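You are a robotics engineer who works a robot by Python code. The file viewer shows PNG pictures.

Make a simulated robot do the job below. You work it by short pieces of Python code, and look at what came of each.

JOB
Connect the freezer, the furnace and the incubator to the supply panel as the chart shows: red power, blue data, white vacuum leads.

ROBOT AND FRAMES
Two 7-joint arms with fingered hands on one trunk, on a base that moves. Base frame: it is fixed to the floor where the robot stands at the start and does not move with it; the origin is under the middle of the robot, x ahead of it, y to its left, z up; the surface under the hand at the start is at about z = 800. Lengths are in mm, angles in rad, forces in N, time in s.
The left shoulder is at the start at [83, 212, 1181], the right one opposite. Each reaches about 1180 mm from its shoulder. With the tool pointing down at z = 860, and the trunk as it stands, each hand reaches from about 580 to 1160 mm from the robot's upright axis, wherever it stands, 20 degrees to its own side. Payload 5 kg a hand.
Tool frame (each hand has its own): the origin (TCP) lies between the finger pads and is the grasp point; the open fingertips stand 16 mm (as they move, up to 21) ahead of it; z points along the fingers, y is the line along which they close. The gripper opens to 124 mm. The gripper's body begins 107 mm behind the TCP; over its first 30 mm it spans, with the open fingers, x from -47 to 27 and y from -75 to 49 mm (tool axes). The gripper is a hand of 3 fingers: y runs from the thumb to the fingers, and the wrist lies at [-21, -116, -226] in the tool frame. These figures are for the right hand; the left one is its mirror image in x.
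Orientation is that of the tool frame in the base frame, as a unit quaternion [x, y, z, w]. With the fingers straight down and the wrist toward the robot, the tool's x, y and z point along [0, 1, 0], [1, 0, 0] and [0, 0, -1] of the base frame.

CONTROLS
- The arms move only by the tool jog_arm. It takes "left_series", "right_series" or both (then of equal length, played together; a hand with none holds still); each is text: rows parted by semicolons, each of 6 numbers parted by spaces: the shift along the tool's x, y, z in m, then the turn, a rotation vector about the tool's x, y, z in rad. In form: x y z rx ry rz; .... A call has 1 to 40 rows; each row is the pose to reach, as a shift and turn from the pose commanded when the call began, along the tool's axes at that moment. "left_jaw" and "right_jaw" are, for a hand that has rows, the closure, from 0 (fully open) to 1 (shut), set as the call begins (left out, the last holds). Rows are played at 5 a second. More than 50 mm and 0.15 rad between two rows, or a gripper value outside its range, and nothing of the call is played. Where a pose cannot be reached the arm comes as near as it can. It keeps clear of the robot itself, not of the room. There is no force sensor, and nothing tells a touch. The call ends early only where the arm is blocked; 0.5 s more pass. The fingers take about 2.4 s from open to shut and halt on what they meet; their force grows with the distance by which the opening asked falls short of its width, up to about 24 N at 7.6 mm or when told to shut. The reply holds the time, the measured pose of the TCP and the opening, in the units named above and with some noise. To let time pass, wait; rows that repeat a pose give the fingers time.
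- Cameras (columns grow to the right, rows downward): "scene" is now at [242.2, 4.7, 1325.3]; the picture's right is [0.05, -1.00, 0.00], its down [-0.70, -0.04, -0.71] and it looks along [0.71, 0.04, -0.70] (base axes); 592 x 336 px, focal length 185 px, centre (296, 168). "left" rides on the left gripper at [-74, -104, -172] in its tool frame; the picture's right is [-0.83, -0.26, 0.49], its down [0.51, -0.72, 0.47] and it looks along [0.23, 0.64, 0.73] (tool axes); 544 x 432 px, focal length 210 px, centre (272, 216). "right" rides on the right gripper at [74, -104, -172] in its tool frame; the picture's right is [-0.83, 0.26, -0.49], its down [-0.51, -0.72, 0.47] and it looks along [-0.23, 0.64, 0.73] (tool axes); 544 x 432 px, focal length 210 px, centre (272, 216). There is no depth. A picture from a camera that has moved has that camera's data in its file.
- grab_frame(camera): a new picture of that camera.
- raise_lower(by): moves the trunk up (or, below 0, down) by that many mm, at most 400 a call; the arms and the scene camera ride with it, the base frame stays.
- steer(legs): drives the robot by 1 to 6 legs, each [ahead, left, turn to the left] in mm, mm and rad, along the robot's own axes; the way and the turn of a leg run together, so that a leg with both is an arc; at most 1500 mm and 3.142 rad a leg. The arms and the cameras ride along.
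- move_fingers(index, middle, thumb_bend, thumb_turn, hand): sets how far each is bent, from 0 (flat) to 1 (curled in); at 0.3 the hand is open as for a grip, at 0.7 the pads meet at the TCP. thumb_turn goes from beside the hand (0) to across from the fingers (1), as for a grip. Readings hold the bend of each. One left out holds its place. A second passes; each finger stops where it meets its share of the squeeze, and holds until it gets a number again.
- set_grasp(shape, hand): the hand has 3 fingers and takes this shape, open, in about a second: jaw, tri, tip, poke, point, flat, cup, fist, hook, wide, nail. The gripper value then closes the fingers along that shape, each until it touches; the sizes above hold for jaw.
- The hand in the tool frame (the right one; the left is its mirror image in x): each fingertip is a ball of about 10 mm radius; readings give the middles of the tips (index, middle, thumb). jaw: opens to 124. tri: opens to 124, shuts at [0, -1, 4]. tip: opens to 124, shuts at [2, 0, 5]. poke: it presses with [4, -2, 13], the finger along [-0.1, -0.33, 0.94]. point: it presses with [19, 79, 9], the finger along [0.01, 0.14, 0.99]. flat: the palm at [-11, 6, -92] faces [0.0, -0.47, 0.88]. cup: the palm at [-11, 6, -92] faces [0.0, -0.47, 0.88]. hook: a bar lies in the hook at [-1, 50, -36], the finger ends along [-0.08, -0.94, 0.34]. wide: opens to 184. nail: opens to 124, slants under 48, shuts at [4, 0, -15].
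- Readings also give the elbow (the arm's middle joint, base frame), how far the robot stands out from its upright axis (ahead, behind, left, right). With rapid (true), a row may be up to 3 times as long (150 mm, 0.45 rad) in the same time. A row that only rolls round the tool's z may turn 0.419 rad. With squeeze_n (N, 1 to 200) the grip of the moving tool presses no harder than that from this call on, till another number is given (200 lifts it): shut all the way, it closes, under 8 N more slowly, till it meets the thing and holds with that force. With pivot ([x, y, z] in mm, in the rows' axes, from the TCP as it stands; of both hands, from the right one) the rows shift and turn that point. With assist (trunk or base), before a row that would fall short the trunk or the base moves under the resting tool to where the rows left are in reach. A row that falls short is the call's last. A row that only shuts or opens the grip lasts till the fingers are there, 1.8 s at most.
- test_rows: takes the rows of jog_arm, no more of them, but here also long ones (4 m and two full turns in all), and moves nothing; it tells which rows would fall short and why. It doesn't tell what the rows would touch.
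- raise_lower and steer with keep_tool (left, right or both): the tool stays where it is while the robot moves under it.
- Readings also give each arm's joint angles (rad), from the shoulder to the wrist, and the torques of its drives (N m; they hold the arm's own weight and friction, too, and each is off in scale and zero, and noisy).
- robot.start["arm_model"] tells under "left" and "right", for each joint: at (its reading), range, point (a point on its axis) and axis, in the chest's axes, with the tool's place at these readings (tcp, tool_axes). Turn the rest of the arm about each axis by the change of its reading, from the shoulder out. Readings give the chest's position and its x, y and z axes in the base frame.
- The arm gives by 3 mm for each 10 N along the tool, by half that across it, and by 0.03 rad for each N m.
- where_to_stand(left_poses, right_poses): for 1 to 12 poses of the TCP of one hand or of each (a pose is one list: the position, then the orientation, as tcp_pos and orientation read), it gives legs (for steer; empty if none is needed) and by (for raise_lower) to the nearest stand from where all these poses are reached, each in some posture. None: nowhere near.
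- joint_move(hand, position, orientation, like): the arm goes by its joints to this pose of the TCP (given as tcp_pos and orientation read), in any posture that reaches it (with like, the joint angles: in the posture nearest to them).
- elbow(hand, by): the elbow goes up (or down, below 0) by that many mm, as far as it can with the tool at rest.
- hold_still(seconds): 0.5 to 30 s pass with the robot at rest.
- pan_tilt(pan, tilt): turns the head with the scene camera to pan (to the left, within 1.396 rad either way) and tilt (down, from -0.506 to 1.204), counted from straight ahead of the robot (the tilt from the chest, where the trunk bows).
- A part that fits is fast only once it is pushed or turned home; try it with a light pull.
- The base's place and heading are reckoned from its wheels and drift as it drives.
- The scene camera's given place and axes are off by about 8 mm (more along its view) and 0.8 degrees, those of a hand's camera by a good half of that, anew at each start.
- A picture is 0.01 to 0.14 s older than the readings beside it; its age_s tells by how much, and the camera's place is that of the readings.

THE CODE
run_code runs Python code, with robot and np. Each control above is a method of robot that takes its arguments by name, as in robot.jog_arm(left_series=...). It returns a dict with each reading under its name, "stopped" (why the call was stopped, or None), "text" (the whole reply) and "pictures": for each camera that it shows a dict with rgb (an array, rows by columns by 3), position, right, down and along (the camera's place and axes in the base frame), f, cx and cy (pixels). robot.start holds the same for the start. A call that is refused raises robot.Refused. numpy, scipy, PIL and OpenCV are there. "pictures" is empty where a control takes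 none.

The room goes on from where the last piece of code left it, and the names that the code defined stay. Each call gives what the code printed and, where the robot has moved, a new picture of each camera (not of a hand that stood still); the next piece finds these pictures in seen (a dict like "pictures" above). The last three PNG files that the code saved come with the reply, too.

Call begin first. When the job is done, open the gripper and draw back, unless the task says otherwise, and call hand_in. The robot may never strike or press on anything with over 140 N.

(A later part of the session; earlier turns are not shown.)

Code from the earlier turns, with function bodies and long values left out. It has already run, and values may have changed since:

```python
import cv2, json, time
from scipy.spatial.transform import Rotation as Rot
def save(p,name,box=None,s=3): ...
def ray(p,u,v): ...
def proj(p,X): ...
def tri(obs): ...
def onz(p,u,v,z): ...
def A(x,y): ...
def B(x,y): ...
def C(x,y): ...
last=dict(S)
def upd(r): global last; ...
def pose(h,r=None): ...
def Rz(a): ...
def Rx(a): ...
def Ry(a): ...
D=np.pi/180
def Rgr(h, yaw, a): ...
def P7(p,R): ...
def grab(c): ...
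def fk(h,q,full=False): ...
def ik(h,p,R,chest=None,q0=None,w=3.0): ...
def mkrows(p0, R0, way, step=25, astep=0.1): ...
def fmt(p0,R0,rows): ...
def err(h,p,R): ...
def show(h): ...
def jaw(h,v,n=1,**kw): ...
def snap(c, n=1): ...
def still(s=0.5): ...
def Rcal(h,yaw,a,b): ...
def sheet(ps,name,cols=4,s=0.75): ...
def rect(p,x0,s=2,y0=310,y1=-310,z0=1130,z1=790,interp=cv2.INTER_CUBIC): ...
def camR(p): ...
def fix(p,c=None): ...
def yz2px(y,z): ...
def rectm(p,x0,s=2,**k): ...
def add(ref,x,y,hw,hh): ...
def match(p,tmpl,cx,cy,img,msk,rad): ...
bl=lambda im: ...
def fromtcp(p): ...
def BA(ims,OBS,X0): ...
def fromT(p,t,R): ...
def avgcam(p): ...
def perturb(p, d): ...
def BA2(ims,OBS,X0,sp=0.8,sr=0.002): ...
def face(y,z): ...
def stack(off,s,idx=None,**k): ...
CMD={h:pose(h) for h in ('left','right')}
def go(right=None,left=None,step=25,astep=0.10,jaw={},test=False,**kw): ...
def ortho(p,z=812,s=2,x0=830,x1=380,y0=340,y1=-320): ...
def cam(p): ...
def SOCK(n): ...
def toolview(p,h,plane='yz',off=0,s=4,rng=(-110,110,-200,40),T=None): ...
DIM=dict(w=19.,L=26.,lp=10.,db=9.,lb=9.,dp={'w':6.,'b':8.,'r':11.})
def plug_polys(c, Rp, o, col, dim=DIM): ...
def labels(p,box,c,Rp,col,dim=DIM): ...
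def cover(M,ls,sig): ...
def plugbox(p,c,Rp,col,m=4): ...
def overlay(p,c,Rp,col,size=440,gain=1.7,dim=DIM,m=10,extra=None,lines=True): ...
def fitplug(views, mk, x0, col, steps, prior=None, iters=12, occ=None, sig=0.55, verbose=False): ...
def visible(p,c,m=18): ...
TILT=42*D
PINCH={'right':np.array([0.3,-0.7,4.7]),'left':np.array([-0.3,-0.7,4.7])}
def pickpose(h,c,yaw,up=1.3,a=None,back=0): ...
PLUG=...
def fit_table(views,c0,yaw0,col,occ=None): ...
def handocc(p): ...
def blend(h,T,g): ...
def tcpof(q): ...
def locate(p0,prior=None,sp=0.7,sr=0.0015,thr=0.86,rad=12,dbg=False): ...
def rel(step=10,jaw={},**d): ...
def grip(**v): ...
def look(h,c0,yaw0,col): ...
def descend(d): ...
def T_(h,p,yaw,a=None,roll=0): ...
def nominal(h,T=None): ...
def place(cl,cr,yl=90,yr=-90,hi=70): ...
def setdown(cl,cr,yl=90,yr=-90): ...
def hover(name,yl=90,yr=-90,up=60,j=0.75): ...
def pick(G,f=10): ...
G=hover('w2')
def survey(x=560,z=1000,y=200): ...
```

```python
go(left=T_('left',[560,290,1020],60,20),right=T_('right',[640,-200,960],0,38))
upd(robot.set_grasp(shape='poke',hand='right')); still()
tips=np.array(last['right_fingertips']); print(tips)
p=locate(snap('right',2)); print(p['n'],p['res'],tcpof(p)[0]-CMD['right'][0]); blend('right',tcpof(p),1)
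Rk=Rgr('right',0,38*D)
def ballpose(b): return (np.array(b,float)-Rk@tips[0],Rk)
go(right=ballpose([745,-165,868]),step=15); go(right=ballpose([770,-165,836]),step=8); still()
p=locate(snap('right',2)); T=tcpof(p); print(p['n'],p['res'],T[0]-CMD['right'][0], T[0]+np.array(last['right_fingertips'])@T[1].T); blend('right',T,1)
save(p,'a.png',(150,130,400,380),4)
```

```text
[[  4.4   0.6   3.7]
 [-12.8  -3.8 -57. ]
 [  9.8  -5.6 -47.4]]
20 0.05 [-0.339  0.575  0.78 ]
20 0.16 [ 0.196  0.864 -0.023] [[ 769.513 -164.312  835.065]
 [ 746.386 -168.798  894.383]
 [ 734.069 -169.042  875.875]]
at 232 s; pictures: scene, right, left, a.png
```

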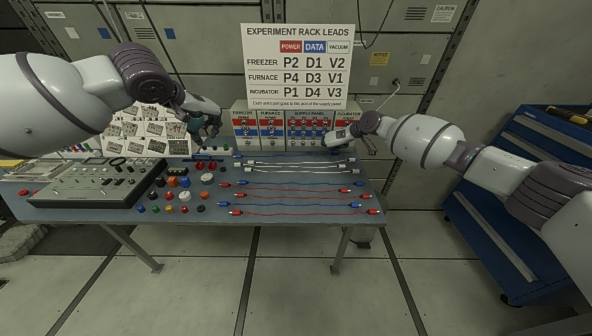

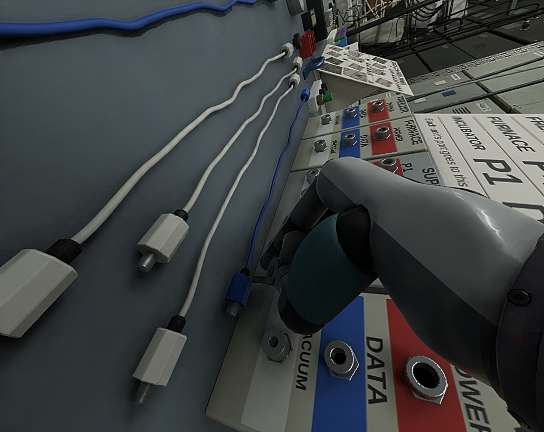

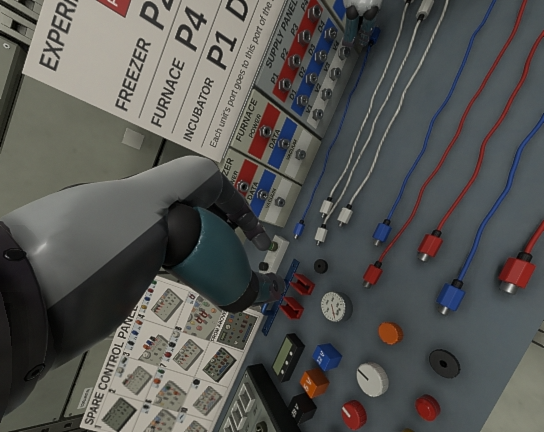

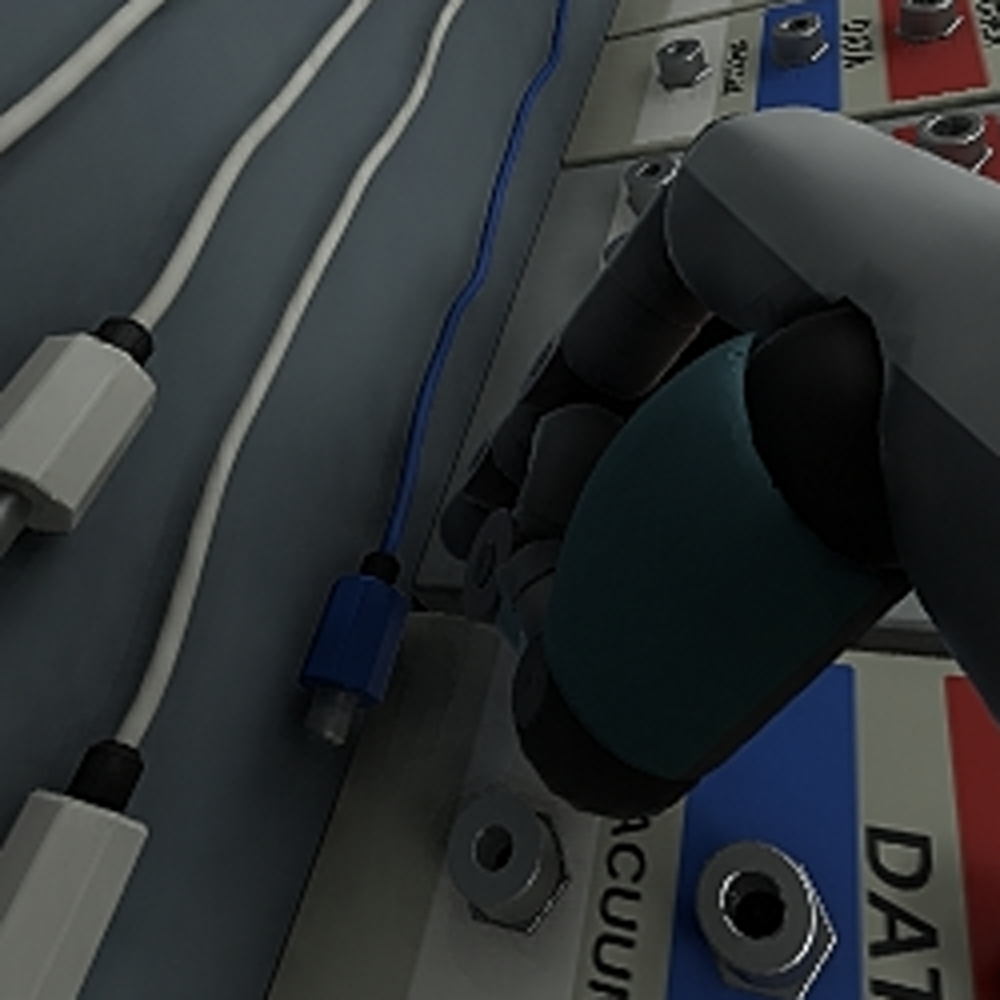

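```python
Rk=Rgr('right',0,48*D)
go(right=ballpose([765,-166,838]),step=8,astep=0.06)
go(right=[ballpose([783,-166,822]),ballpose([787,-166,812.5])],step=5); still()
p=locate(snap('right',1)); T=tcpof(p); print(p['n'],p['res'],T[0]-CMD['right'][0], T[0]+np.array(last['right_fingertips'])@T[1].T)
go(right=[ballpose([770,-169,812]),ballpose([748,-168,812])],step=5); still()
p2=snap('right',1)
go(right=[ballpose([751,-165,820]),ballpose([735,-165,870])],step=8); still()
p3=snap('right',1)
sheet([q['rgb'][160:400,130:370] for q in (p,p2,p3)],'a.png',3,2)
go(right=T_('right',[640,-230,960],-30,30)); upd(robot.set_grasp(shape='tip',hand='right')); grip(right=0.75)
SV=survey(600,1000,250)
```

```text
19 0.25 [-0.475 -0.471 -0.24 ] [[ 785.975 -166.697  811.244]
 [ 753.187 -170.706  865.855]
 [ 744.16  -171.088  845.541]]
at 249 s; pictures: scene, right, left, a.png, map.png
```

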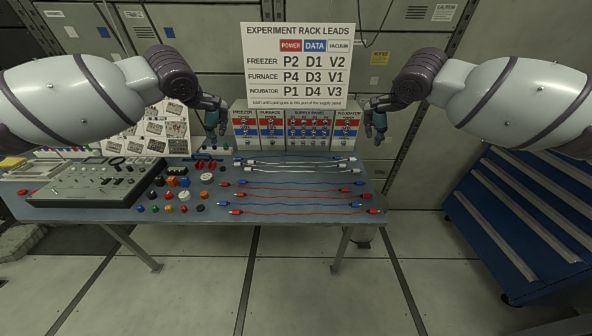

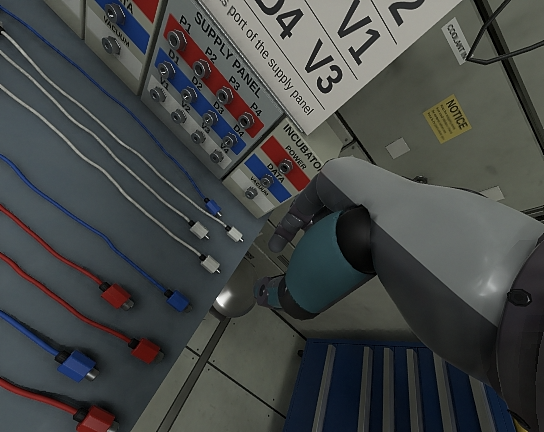

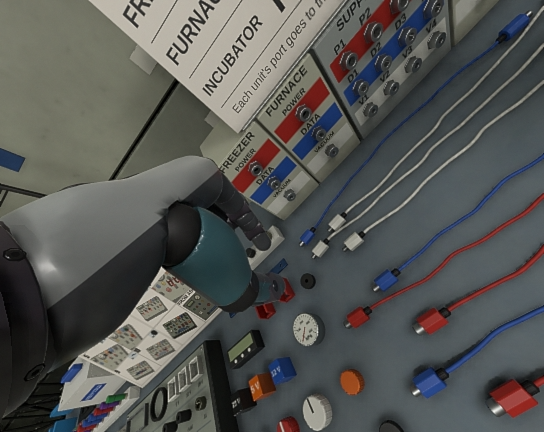

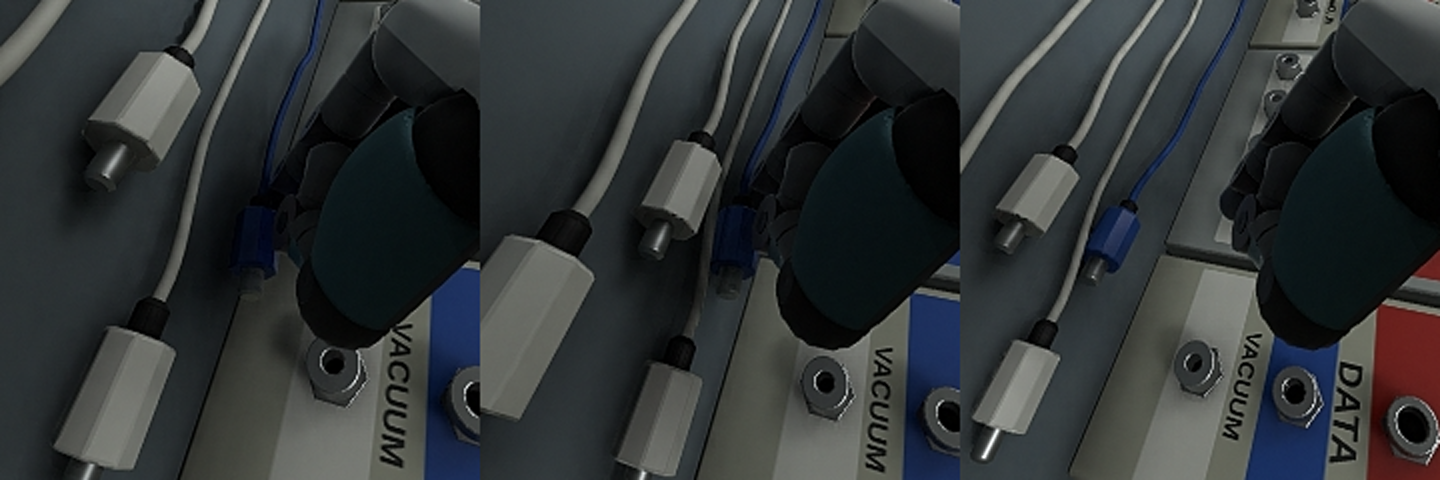

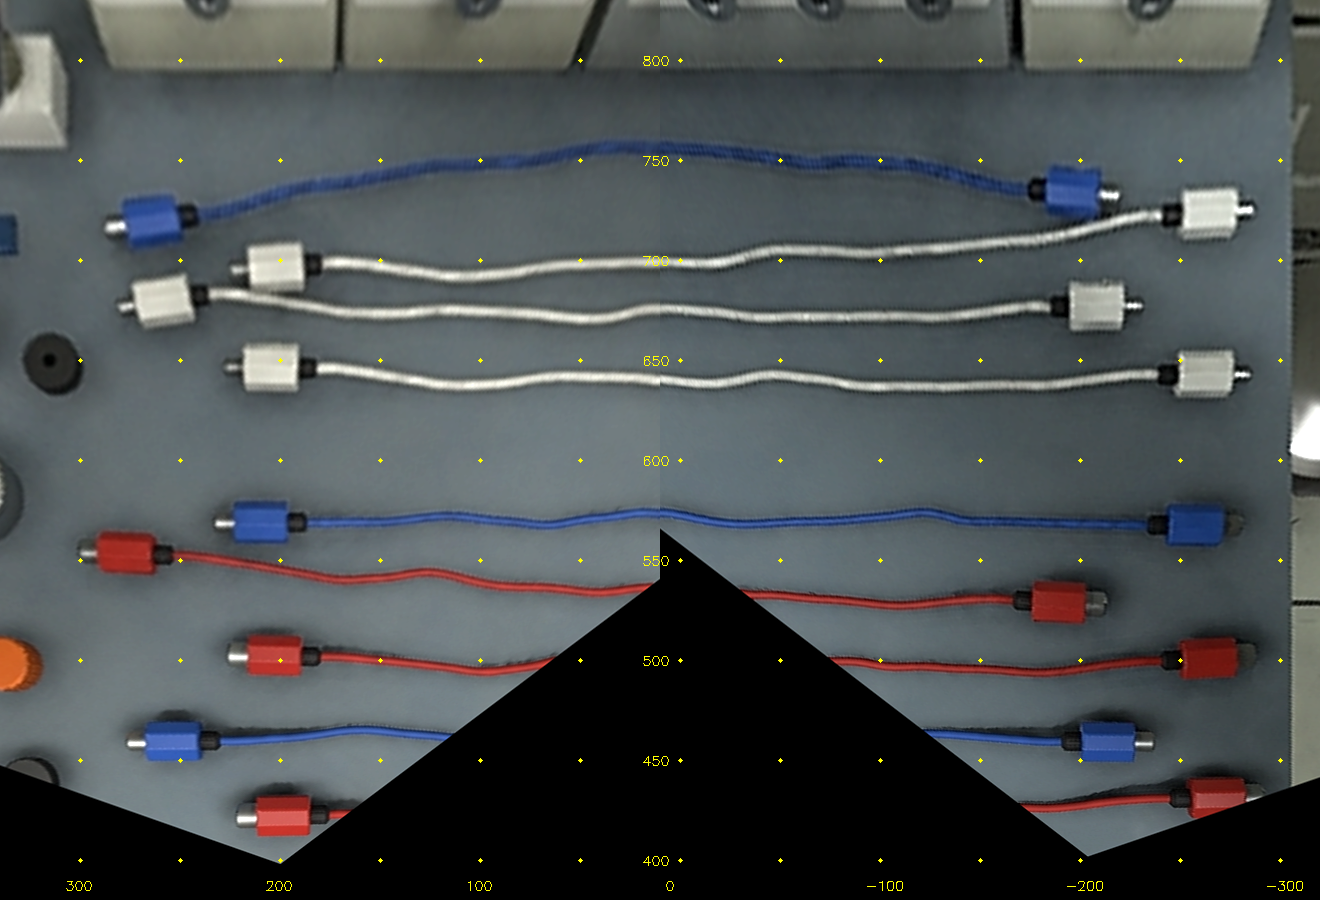

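```python
PLUG['b1']=((718,265),(733,-197))
G=hover('b1',95,-95,55,0.76)
print(last['left_fingertips'],last['right_fingertips'])
```

```text
left n 16 0.26 plug [719.4 263.8 810.1] yaw 98.8 [10.4]
right n 9 0.09 plug [ 733.8 -196.8  810.1] yaw -96.5 [14.2]
30.8 30.9
[[-0.9, 23.6, 4.9], [13.1, -3.5, -56.9], [0.0, -26.2, 3.9]] [[1.8, 25.7, 5.0], [-12.8, -3.8, -57.0], [0.1, -24.7, 3.2]]
at 253 s; pictures: scene, right, left, a.png
```

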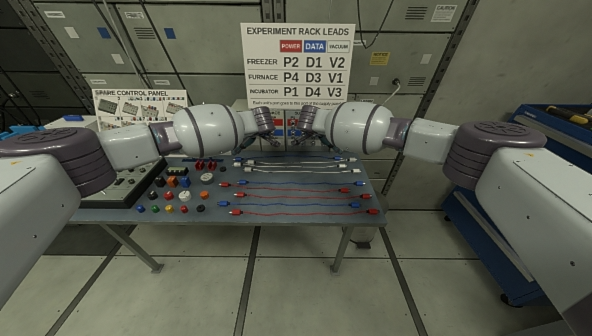

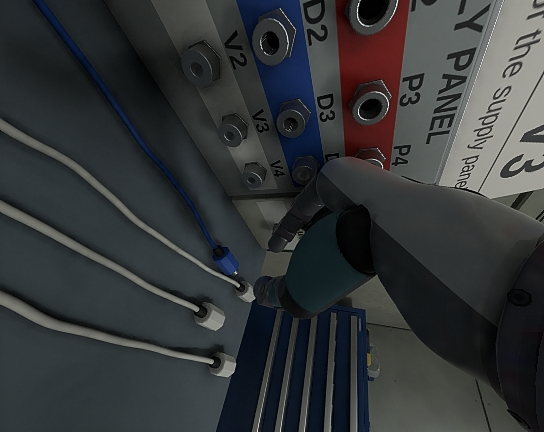

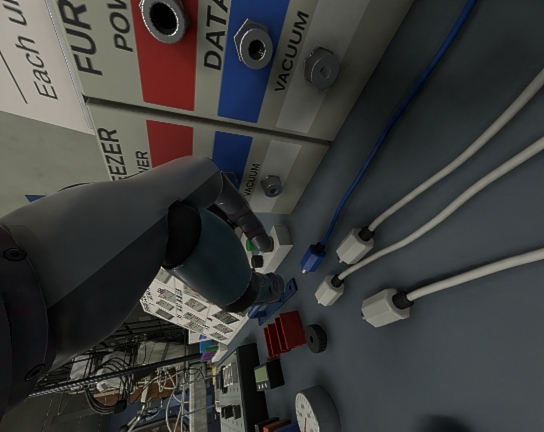

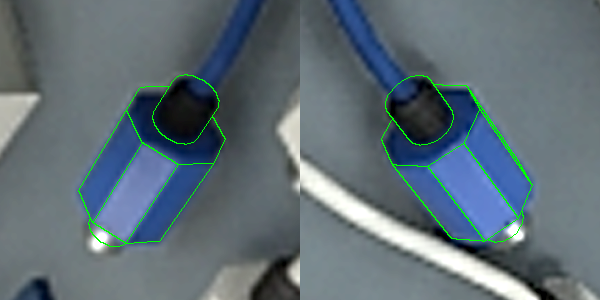

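```python
G['right']=(G['right'][0]+[-3,0,0],-86*D); G['left']=(G['left'][0]+[1.5,1.5,0],96*D)
go(**{h:pickpose(h,c,y,45) for h,(c,y) in G.items()},step=8,astep=0.06)
pick(G)
still()
save(np.hstack([snap(h)['rgb'][180:340,190:350] for h in ('left','right')]),'a.png',s=4)
```

```text
left 14.8 [[-2.5, 16.9, 4.7], [13.4, -2.5, -68.5], [0.3, -18.5, 4.3]]
right 13.3 [[3.0, 15.8, 6.4], [-12.7, -3.4, -68.9], [-0.7, -18.5, 2.6]]
at 261 s; pictures: scene, right, left, a.png
```

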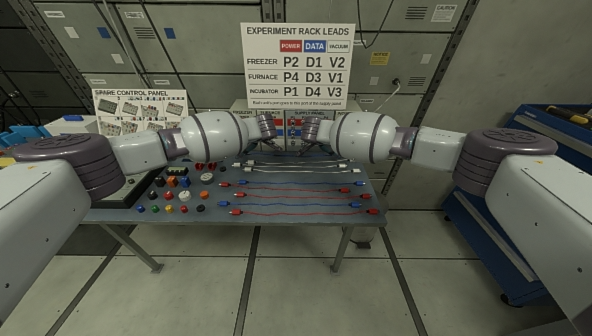

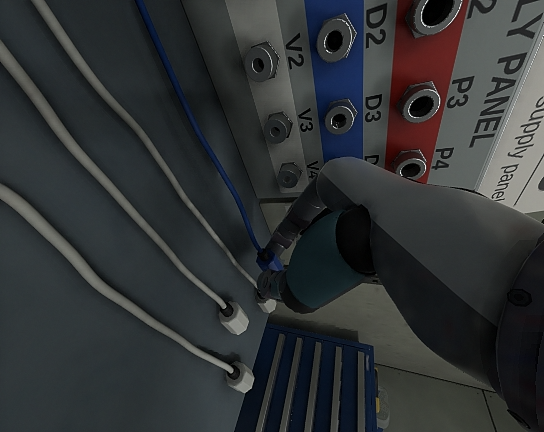

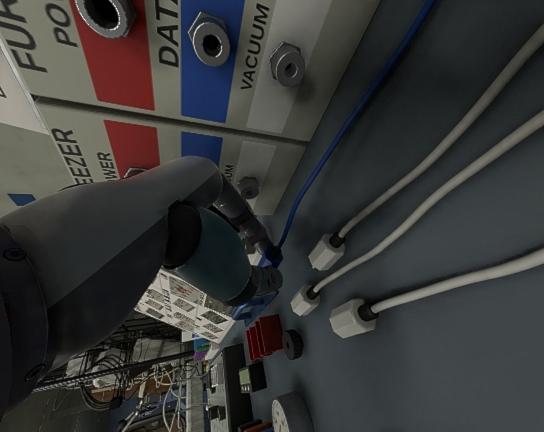

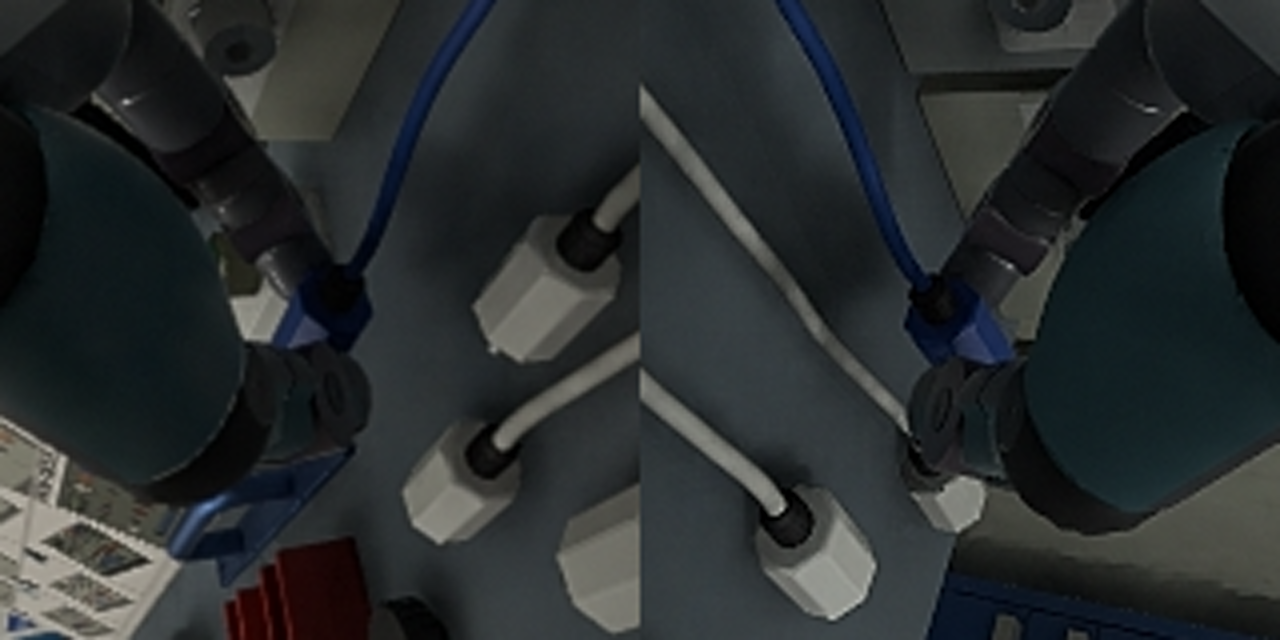

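```python
rel(left=[-25,0,45],right=[-25,0,45],step=15)
place((607,253),(606,-211))
setdown((607,253),(606,-211)); PLUG['b1']=((607,253),(606,-211))
rel(left=[0,0,50],right=[0,0,50],step=25)
SV=survey(600,1000,250)
```

```text
at 278 s; pictures: scene, right, left, map.png
```

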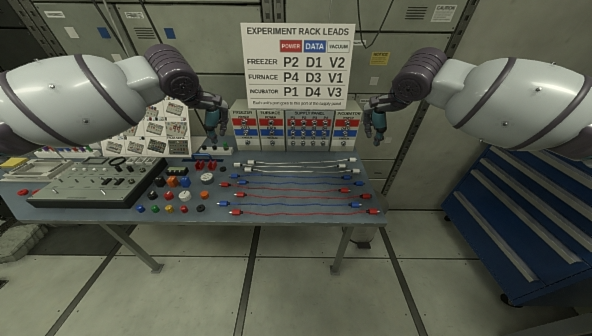

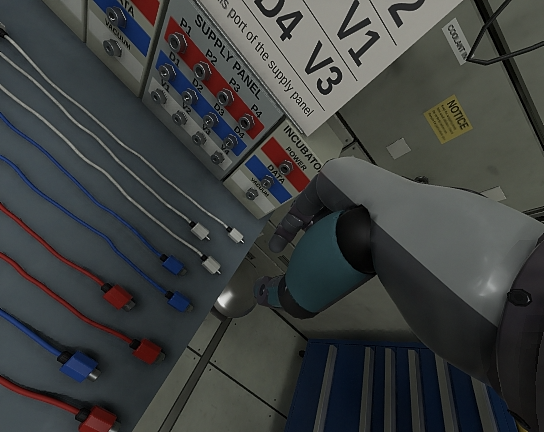

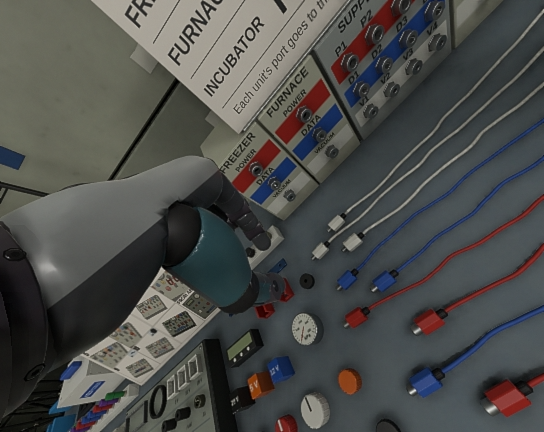

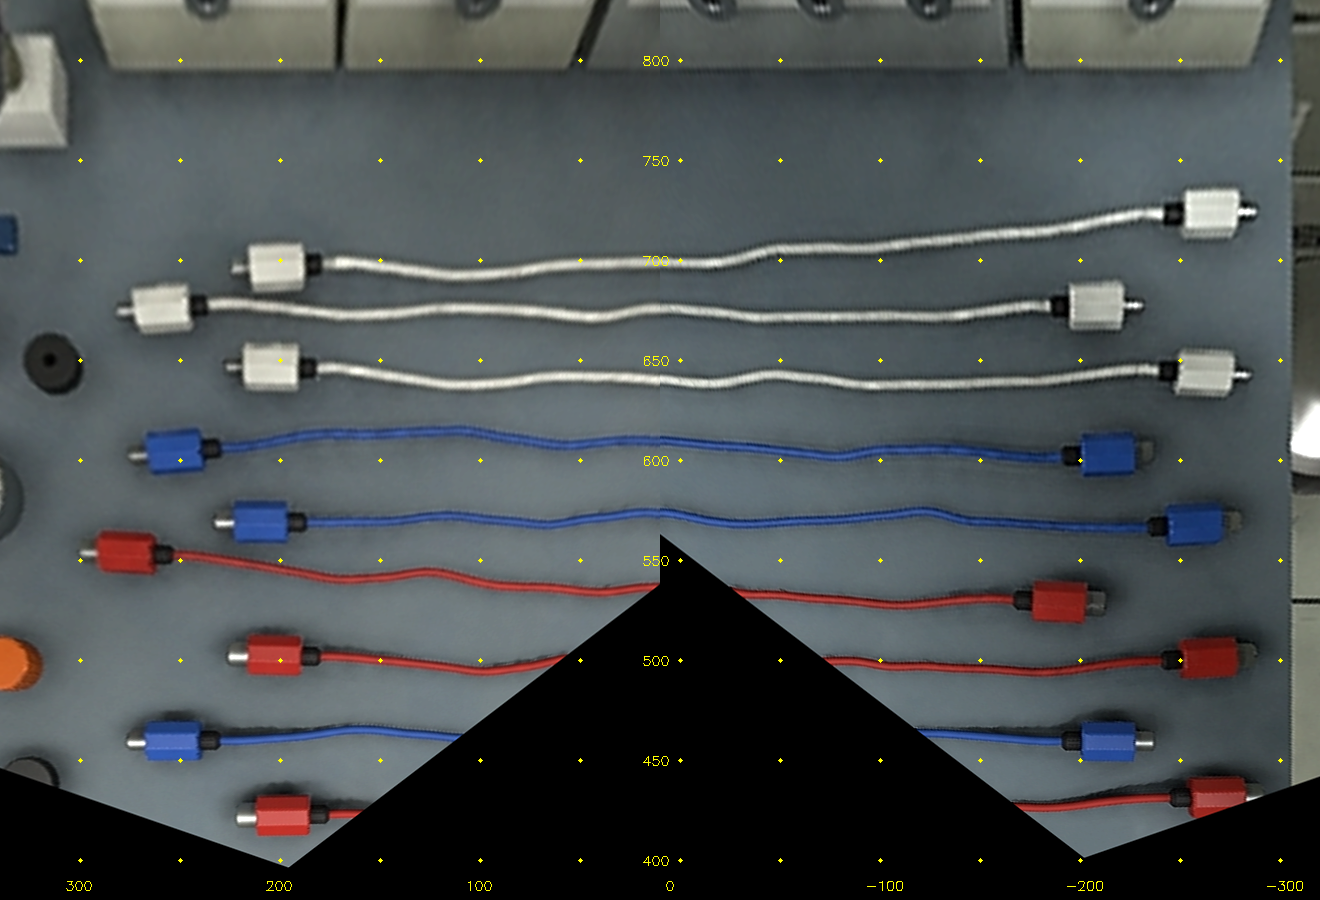

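```python
BACK=3.0
def descend(d):
    go(**{h:pickpose(h,c,y,12,back=BACK) for h,(c,y) in d.items()},step=15)
    T={}
    for h,(c,y) in d.items():
        PINCH[h]=np.array([1.0 if h=='right' else -0.7,0,4.7])
        T[h]=pickpose(h,c,y,1.3,back=BACK)
    go(**T,step=5)
def nominal(h,T=None,tips=None):
    t,R=T or CMD[h]; tips=np.array(last[h+'_fingertips']) if tips is None else tips; c=(tips[0]+tips[2])/2
    Rl=Rgr(h,0,TILT).T
    return t+R@(c+Rl@[BACK,0,-1.]),R@Rl
def capsules(tips):
    i,t=tips[0],tips[2]
    return [(i,i+[0,12,-17],10.5),(i+[0,12,-17],i+[0,22,-44],12.5),(t,t+[0,-13,-24],11.5),(t+[0,-13,-24],t+[0,-13,-24.1],16),(t+[0,-13,-24],t+[0,-22,-62],14)]
def fingerocc(p,T,tips,cdepth):
    # 0 where a finger that is nearer than the plug covers the picture
    m=np.ones(p['rgb'].shape[:2],np.uint8); t,R=T; dc=np.linalg.norm(cdepth-p['position'])
    sph=np.array([[np.cos(a)*np.cos(b),np.sin(a)*np.cos(b),np.sin(b)] for a in np.arange(0,6.28,.4) for b in np.arange(-1.4,1.5,.4)])
    for a,b,r in capsules(tips):
        a,b=t+R@a,t+R@b
        if np.linalg.norm(a-p['position'])>dc: continue
        uv=proj(p,np.r_[a+sph*(r+1),b+sph*(r+1)]).astype(np.float32)-.5
        cv2.fillConvexPoly(m,np.round(cv2.convexHull(uv)*16).astype(np.int32),0,shift=4)
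    return m.astype(np.float32)
def mkview(p,h,T,tips):
    q=dict(p); q['T']=T; q['occ']=fingerocc(p,T,tips,nominal(h,T,tips)[0]); return q
def fit_hand(h,views,col,x0=None,prior=(2,1,1.5,.1,.1,.15)):
    # x: shift and turn of the plug from its nominal place in the pinch, in the plug's own axes
    Rl=Rgr(h,0,TILT).T; c0=np.array([0,0,4.7])+Rl@[BACK,0,-1.]
    def mk(x,p):
        t,R=p['T']; return t+R@(c0+Rl@x[:3]),R@Rl@Rot.from_rotvec(x[3:]).as_matrix(),DIM
    if x0 is None:
        tips=np.array(last[h+'_fingertips']); x0=np.r_[Rl.T@((tips[0]+tips[2])/2-[0,0,4.7]),0,0,0]
    x,sd,tot=fitplug(views,mk,x0,col,[.3,.3,.3,.04,.02,.02],prior=prior,occ=lambda p:p['occ'])
    pin=x[:3]+Rot.from_rotvec(x[3:]).apply([22,0,0])
    print(h,'in hand',x[:3].round(1),(x[3:]/D).round(1),'pin',pin.round(1),'sd',sd[:3].round(2),(sd[3:]/D).round(1),tot)
    return x,mk
def other(h): return 'left' if h=='right' else 'right'
def insp_pose(h,z=990):
    s=1 if h=='right' else -1
    return {other(h):T_(other(h),[715,s*90,z+15],0),h:T_(h,[570,-s*10,z],s*60)}
def sync(h,n=2):
    p=locate(snap(h,n)); blend(h,tcpof(p),1 if p['n']>8 else 0.5); return p
def inspect(h,col):
    still(0.8); V={k:sync(k,3) for k in ('left','right')}
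    T=tcpof(V[h]); tips=np.array(last[h+'_fingertips']); vs=[mkview(V[k],h,T,tips) for k in (h,other(h))]
    print(h,'n',[V[k]['n'] for k in V],tips[0],tips[2])
    xo,_=fit_hand(h,vs[:1],col,prior=(1.5,.7,1.5,.15,.1,.1))
    x,mk=fit_hand(h,vs,col,prior=(2,1,1.5,.15,.1,.1))
    INH[h]=dict(x=x,mk=mk,xo=xo,view=vs[0],views=vs,tips=tips,col=col)
    return [overlay(v,*mk(x,v)[:2],col,360,m=8) for v in vs]
INH={}
def turn_in(x=600,yc=0):
    go(left=[T_('left',[x,yc+150,975],45),T_('left',[x+20,yc+110,1000],0)],right=[T_('right',[x,yc-150,975],-45),T_('right',[x+20,yc-110,1000],0)],step=20,astep=0.07)
def inspect_both(col,first='left'):
    tiles=[]
    for h in (other(first),first):
        s=1 if h=='right' else -1; P=insp_pose(h)
        go(**{h:[T_(h,[590,-s*100,995],s*20),P[h]],other(h):[T_(other(h),[640,s*120,1005],0),P[other(h)]]},step=22,astep=0.08)
        tiles+=inspect(h,col)
        go(**{h:T_(h,[590,-s*110,995],s*10),other(h):T_(other(h),[640,s*120,1005],0)},step=22,astep=0.08)
    sheet(tiles,'b.png',4,1)
PLUG['w3']=((676,259),(678,-208))
G=hover('w3',92,-90)
pick(G,12)
rel(left=[-10,-10,55],right=[-10,10,55],step=15)
turn_in(620,15)
inspect_both('w')
```

```text
left n 20 0.08 plug [675.5 258.3 810.1] yaw 93.0 [7.3]
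right n 13 0.04 plug [ 677.1 -207.5  810.1] yaw -90.3 [10.4]
31.4 31.1
left 17.1 [[-2.6, 16.2, 4.7], [12.2, -2.8, -69.5], [-0.1, -20.1, 3.5]]
right 15.5 [[1.3, 16.4, 5.5], [-11.8, -2.8, -70.8], [0.1, -18.5, 3.4]]
right n [39, 15] [ 3.2 17.9  4.9] [  0.9 -17.8   3.2]
right in hand [-1.1  0.  -1.7] [-0.7 -6.9  2.9] pin [20.7  1.2  0.9] sd [0.71 0.53 0.45] [1.6 1.3 1.5] [16.4]
right in hand [-0.6 -0.1 -2.4] [-2.2 -5.5  0.2] pin [21.3  0.  -0.3] sd [0.12 0.09 0.06] [0.9 0.2 0.3] [15.4 18.6]
left n [14, 40] [-3.4 15.8  5.1] [ -0.4 -19.8   3.2]
left in hand [-0.3  2.  -1. ] [ 3.5 -9.3 -1.5] pin [21.4  1.4  2.6] sd [0.61 0.46 0.41] [1.2 1.2 1.4] [9.5]
left in hand [ 0.4  1.8 -1.9] [ 8.9 -7.1  0. ] pin [22.3  1.6  0.8] sd [0.14 0.1  0.07] [0.8 0.3 0.3] [10.4 25.2]
at 308 s; pictures: scene, right, left, a.png, b.png
```

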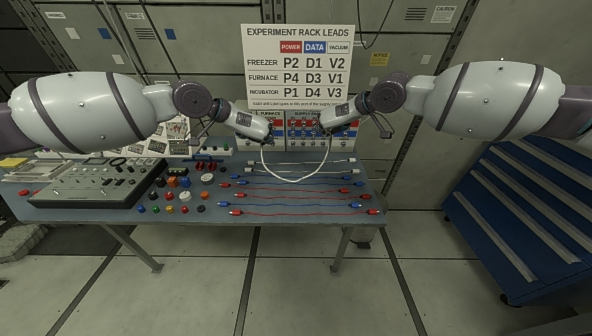

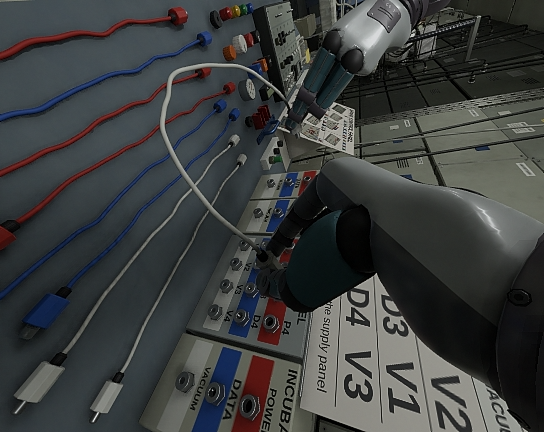

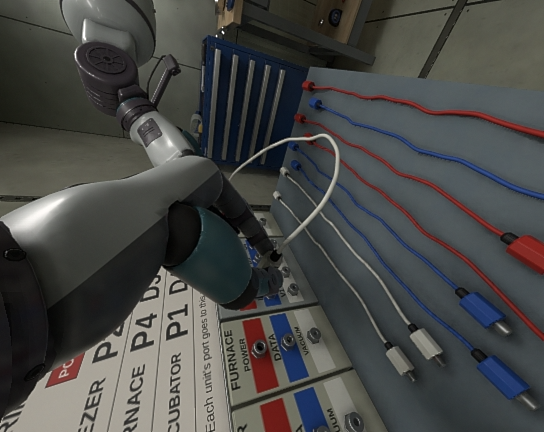

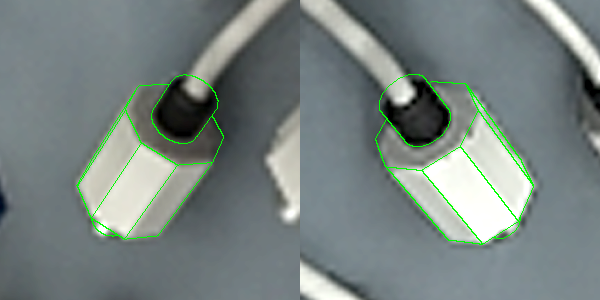

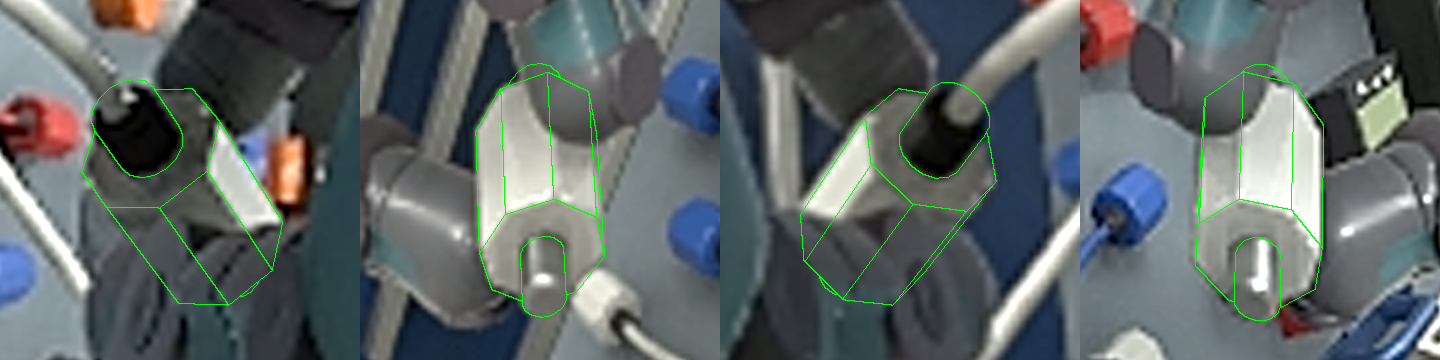

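```python
def plug_in_tool(h,x):
    Rl=Rgr(h,0,TILT).T; c0=np.array([0,0,4.7])+Rl@[BACK,0,-1.]
    return c0+Rl@x[:3],Rl@Rot.from_rotvec(x[3:]).as_matrix()
def aim(h,name,gap,x=None,roll=0,dy=0,dz=0):
    # hand pose that puts the pin's tip gap mm before the mouth, along +x
    c,Rp=plug_in_tool(h,INH[h]['x'] if x is None else x)
    R=Rx(roll*D)@Rgr(h,0,TILT); ax=R@Rp[:,0]; v=np.cross(ax,[1,0,0])
    R=Rot.from_rotvec(v/np.linalg.norm(v)*np.arcsin(np.linalg.norm(v))).as_matrix()@R
    return SOCK(name)+[-gap-22.9,dy,dz]-R@c,R
def own(h,name,size=360):
    p=sync(h,3); T=tcpof(p); tips=np.array(last[h+'_fingertips']); v=mkview(p,h,T,tips); I=INH[h]
    import io,contextlib
    with contextlib.redirect_stdout(io.StringIO()):
        xo,_=fit_hand(h,[v],I['col'],x0=I['xo']+np.r_[Rgr(h,0,TILT)@((tips-I['tips'])[[0,2]].mean(0)),0,0,0],prior=(1.,.5,1.,.1,.06,.06))
    x=I['x']+xo-I['xo']; c,Rp,_=I['mk'](x,v); s=SOCK(name)
    print(h,'n',p['n'],p['res'],'change',(xo-I['xo'])[:3].round(1),((xo-I['xo'])[3:]/D).round(1),'tip-mouth',(c+Rp[:,0]*22.9-s).round(1),'axis',Rp[:,0].round(2),'tips',tips[0],tips[2])
    ring=[s+[0,10*np.cos(a),10*np.sin(a)] for a in np.arange(0,6.28,.52)]
    return x,overlay(v,*I['mk'](xo,v)[:2],I['col'],size,m=10,extra=ring),v
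h='left';nm='fuV'
go(left=aim(h,nm,60,dz=25),right=T_('right',[690,-70,910],0),step=20); 
go(left=aim(h,nm,7),right=T_('right',[715,-60,880],0),step=10); still(0.8)
x,o1,v=own(h,nm)
go(left=aim(h,nm,5,x),step=3); still(0.6)
x,o2,v=own(h,nm)
q=sync('right',2)
sheet([o1,o2,overlay(q,*INH[h]['mk'](x,v)[:2],'w',360,m=14,extra=[SOCK(nm)])],'a.png',3,1.3)
```

```text
left n 18 0.11 change [ 1.4 -0.6 -0.7] [-1.7 -0.5  2.2] tip-mouth [-6.3  0.5 -2.6] axis [1.   0.03 0.  ] tips [-3.  16.4  6.6] [ -0.3 -18.8   3.3]
left n 13 0.11 change [ 0.9 -0.7 -0.9] [-1.6  1.   0.9] tip-mouth [-6.  -0.6 -0.5] axis [ 1.   -0.02 -0.02] tips [-3.  16.4  6.6] [ -0.3 -18.8   3.3]
at 314 s; pictures: scene, right, left, a.png
```

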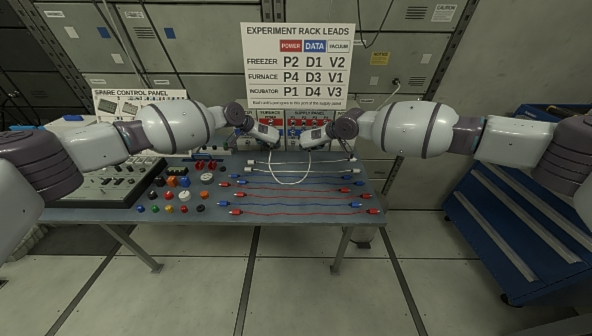

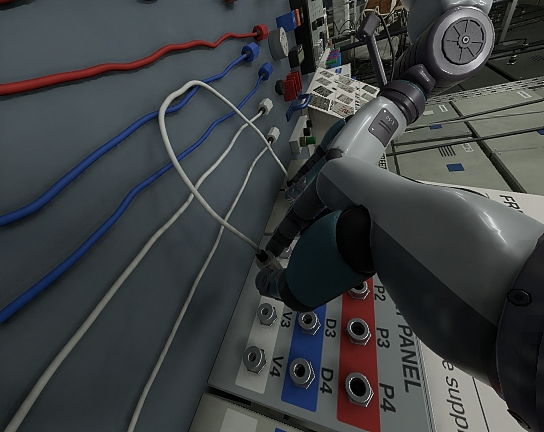

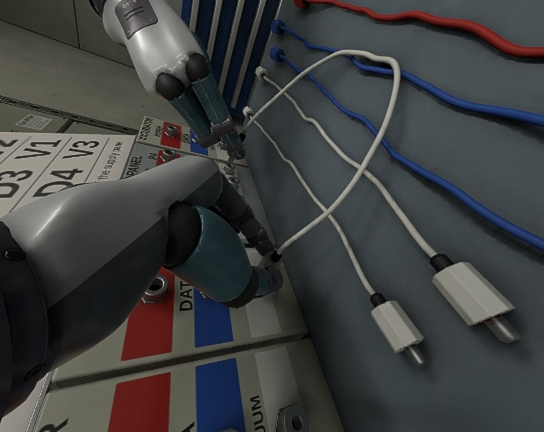

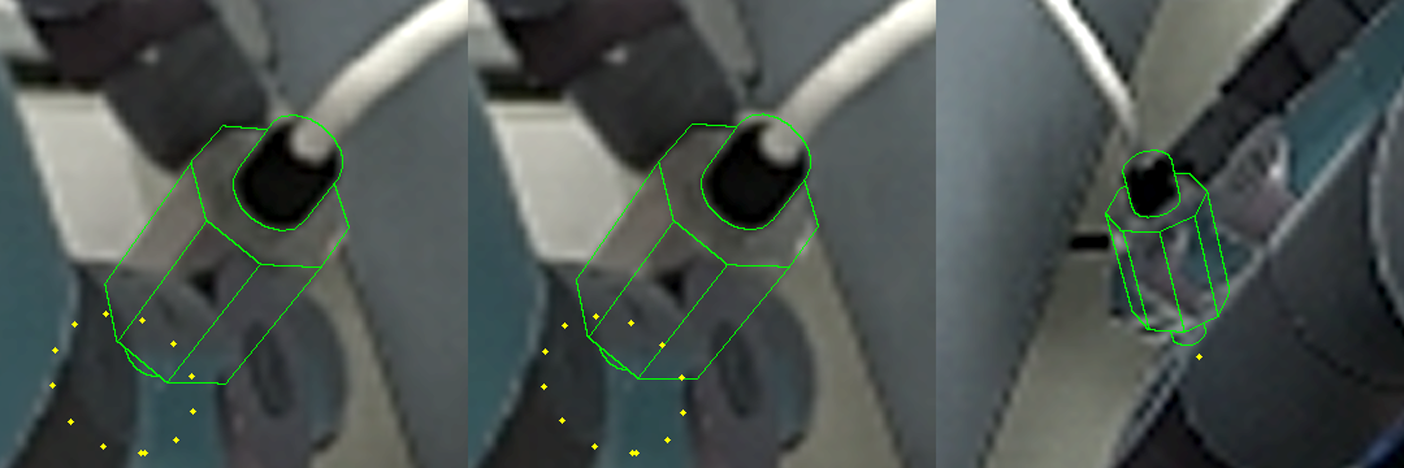

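```python
xa=(2*x+INH[h]['x'])/3; tiles=[]
for g in (2,-3,-7):
    go(left=aim(h,nm,g,xa),step=2); still(0.5)
    x_,o,v=own(h,nm); tiles.append(o); print('   torques',last['left_joint torques'])
sheet(tiles,'a.png',3,1.3)
```

```text
left n 18 0.13 change [ 1.2 -0.4 -0.3] [-0.2  0.1  1.3] tip-mouth [-0.8  0.4  0. ] axis [1.   0.01 0.  ] tips [-2.7 16.3  4.7] [ -0.3 -19.    3.4]
   torques [47.88, 1.73, 19.66, 2.09, 0.4, 1.45, 0.1]
left n 18 0.11 change [ 1.1 -0.1  0.1] [-2.2 -1.3  3.5] tip-mouth [1.9 1.6 1.7] axis [1.   0.05 0.04] tips [-2.7 14.6  4.6] [  0.5 -18.1   2.2]
   torques [48.5, 0.73, 20.06, 0.58, 0.18, 1.92, 0.03]
left n 20 0.15 change [ 0.8 -0.  -0.3] [-3.9 -0.3  3.7] tip-mouth [5.1 1.6 1. ] axis [1.   0.06 0.02] tips [-2.7 14.6  4.6] [ -1.5 -18.5   3.2]
   torques [51.45, 3.68, 21.17, -1.33, -0.49, 2.68, -0.02]
at 320 s; pictures: scene, right, left, a.png
```

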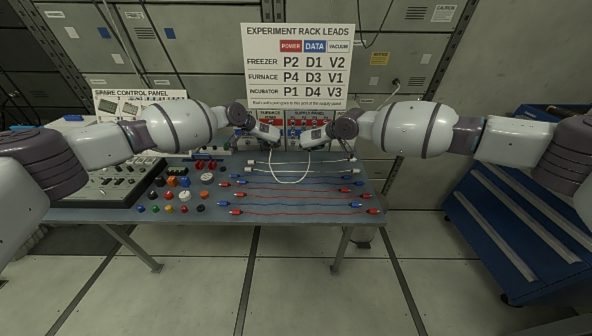

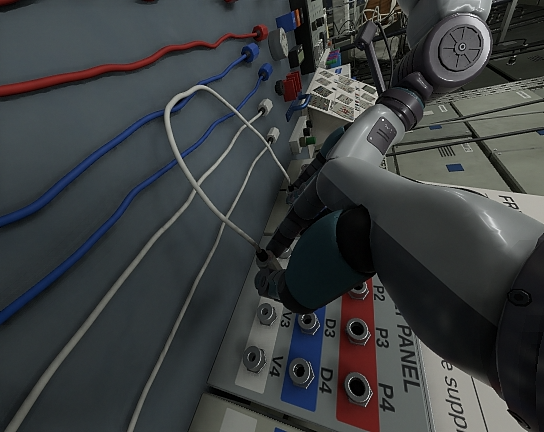

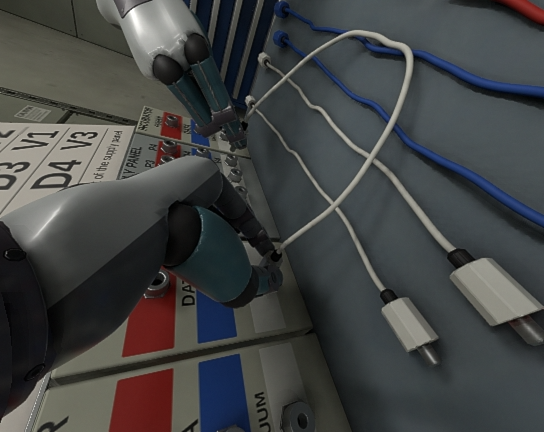

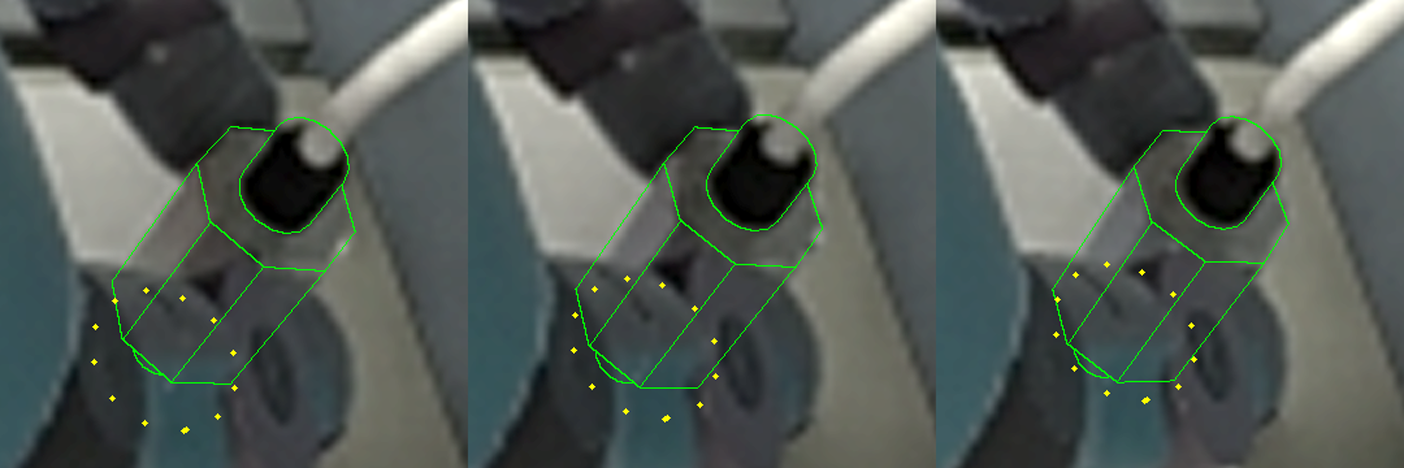

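```python
def jac(h):
    q=np.array(last[h+'_joint angles']); cR=np.array(last['chest axes']).T; p0,R0=fk(h,q); J=np.zeros((6,7))
    for i in range(7):
        dq=np.zeros(7);dq[i]=1e-4;p,R=fk(h,q+dq); J[:3,i]=cR@(p-p0)/1e-4/1000; J[3:,i]=cR@Rot.from_matrix(R@R0.T).as_rotvec()/1e-4
    return J
def force(h,t0,t1=None):
    w=1/np.array([1.5,1.5,1,1,.3,.2,.15]); dt=np.array(t1 if t1 is not None else last[h+'_joint torques'])-t0
    return np.linalg.lstsq(jac(h)[:3].T*w[:,None],dt*w,rcond=None)[0].round(1)
t0=np.array([47.88, 1.73, 19.66, 2.09, 0.4, 1.45, 0.1]); print(force(h,t0)); tiles=[]
for g in (-10,-12.5,-15):
    go(left=aim(h,nm,g,xa),step=1.5); still(0.5)
    x_,o,v=own(h,nm); tiles.append(o); print('   force',force(h,t0))
sheet(tiles,'a.png',3,1.3)
```

```text
[5.9 1.9 1.4]
left n 19 0.13 change [-0.1 -0.4 -1.2] [-2.5  0.7  3.7] tip-mouth [7.2 1.1 0.2] axis [1.   0.06 0.  ] tips [-2.7 14.6  4.6] [ -2.  -17.7   3. ]
   force [12.   1.7 -1.1]
left n 18 0.1 change [-0.4 -0.5 -1. ] [-2.3 -0.4  3.6] tip-mouth [11.4  0.6  0.5] axis [1.   0.04 0.02] tips [-2.7 14.6  4.6] [ -2.  -17.7   3. ]
   force [13.7 -0.5 -1.9]
left n 20 0.13 change [ 0.8 -0.3  1.1] [-0.6  4.2 -3.1] tip-mouth [15.1 -1.5  0.2] axis [ 1.   -0.06 -0.07] tips [-2.7 14.6  4.6] [ -2.  -17.7   3. ]
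   force [13.2 -0.1 -2.3]
at 324 s; pictures: scene, left, a.png
```

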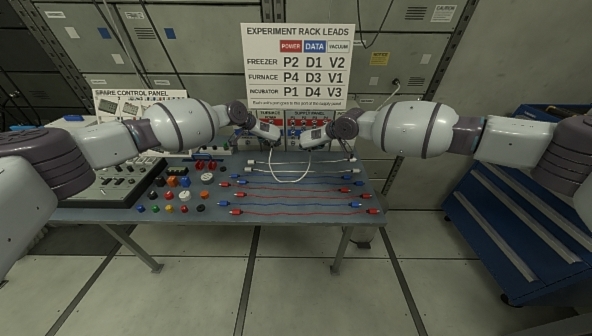

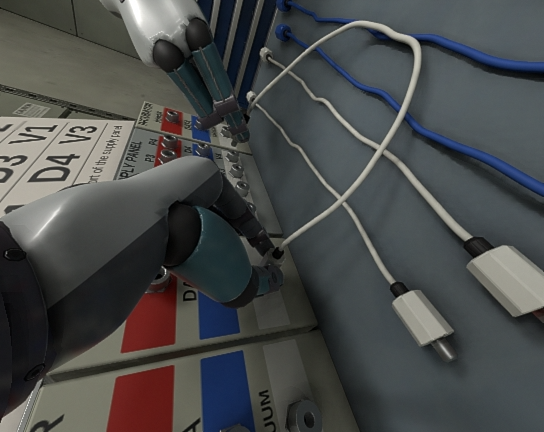

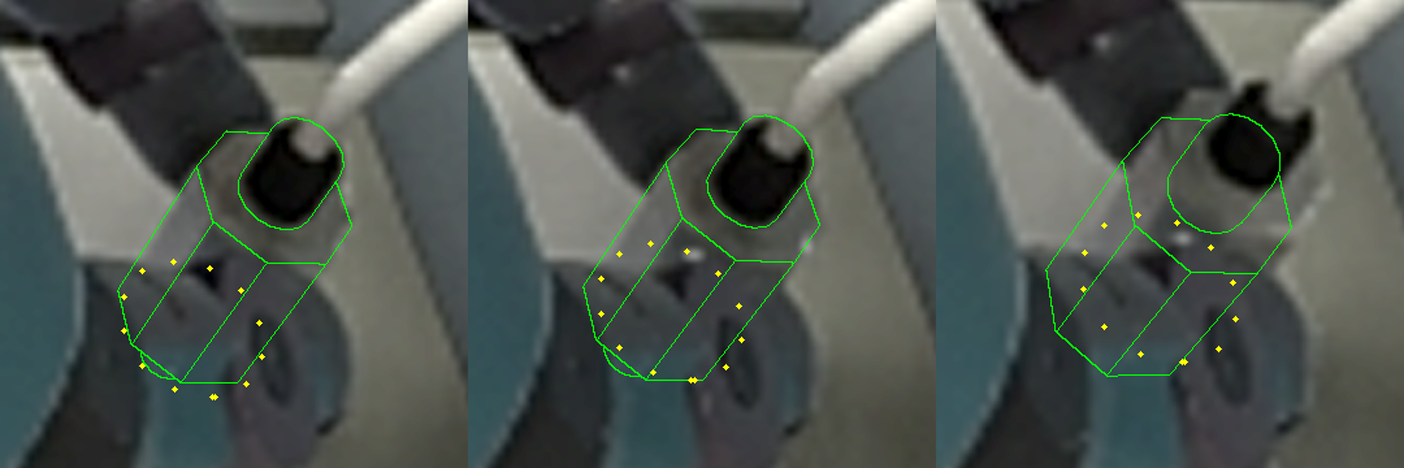

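```python
def depthfit(views,name,col,starts=(0,3,6,9),roll=0):
    s=SOCK(name)
    def mk(x,p):
        Rp=Rot.from_rotvec([0,x[1],x[2]]).as_matrix()@Rx(x[3]); return s+[0,x[4],x[5]]-Rp[:,0]*(12.9+x[0]),Rp,DIM
    best=None
    for g in starts:
        x,sd,tot=fitplug(views,mk,[g,0,0,roll,0,0],col,[.3,.02,.02,.04,.3,.3],prior=[10,.02,.02,.3,.15,.15],occ=lambda p:p.get('occ',handocc(p)),iters=8)
        if len(tot) and (best is None or tot.sum()<best[2].sum()): best=(x,sd,tot)
    x,sd,tot=best; print(name,'gap',round(x[0],1),'+-',round(sd[0],2),'tilt',(x[1:3]/D).round(1),'roll',round(x[3]/D),'off',x[4:].round(1),tot)
    return x,mk
x,mk=depthfit([v],nm,'w')
print(tcpof(v)[0]-CMD[h][0], CMD[h][0]-aim(h,nm,-15,xa)[0])
q=sync('right',2)
sheet([overlay(v,*mk(x,v)[:2],'w',450),overlay(v,*mk([0,0,0,x[3],0,0],v)[:2],'w',450),overlay(q,*mk(x,v)[:2],'w',450)],'a.png',3,1)
```

```text
fuV gap -0.4 +- 0.57 tilt [-0.   1.5] roll 2 off [-0.  0.] [9.8]
[0. 0. 0.] [-0.176 -0.252  0.147]
at 324 s; pictures: a.png
```

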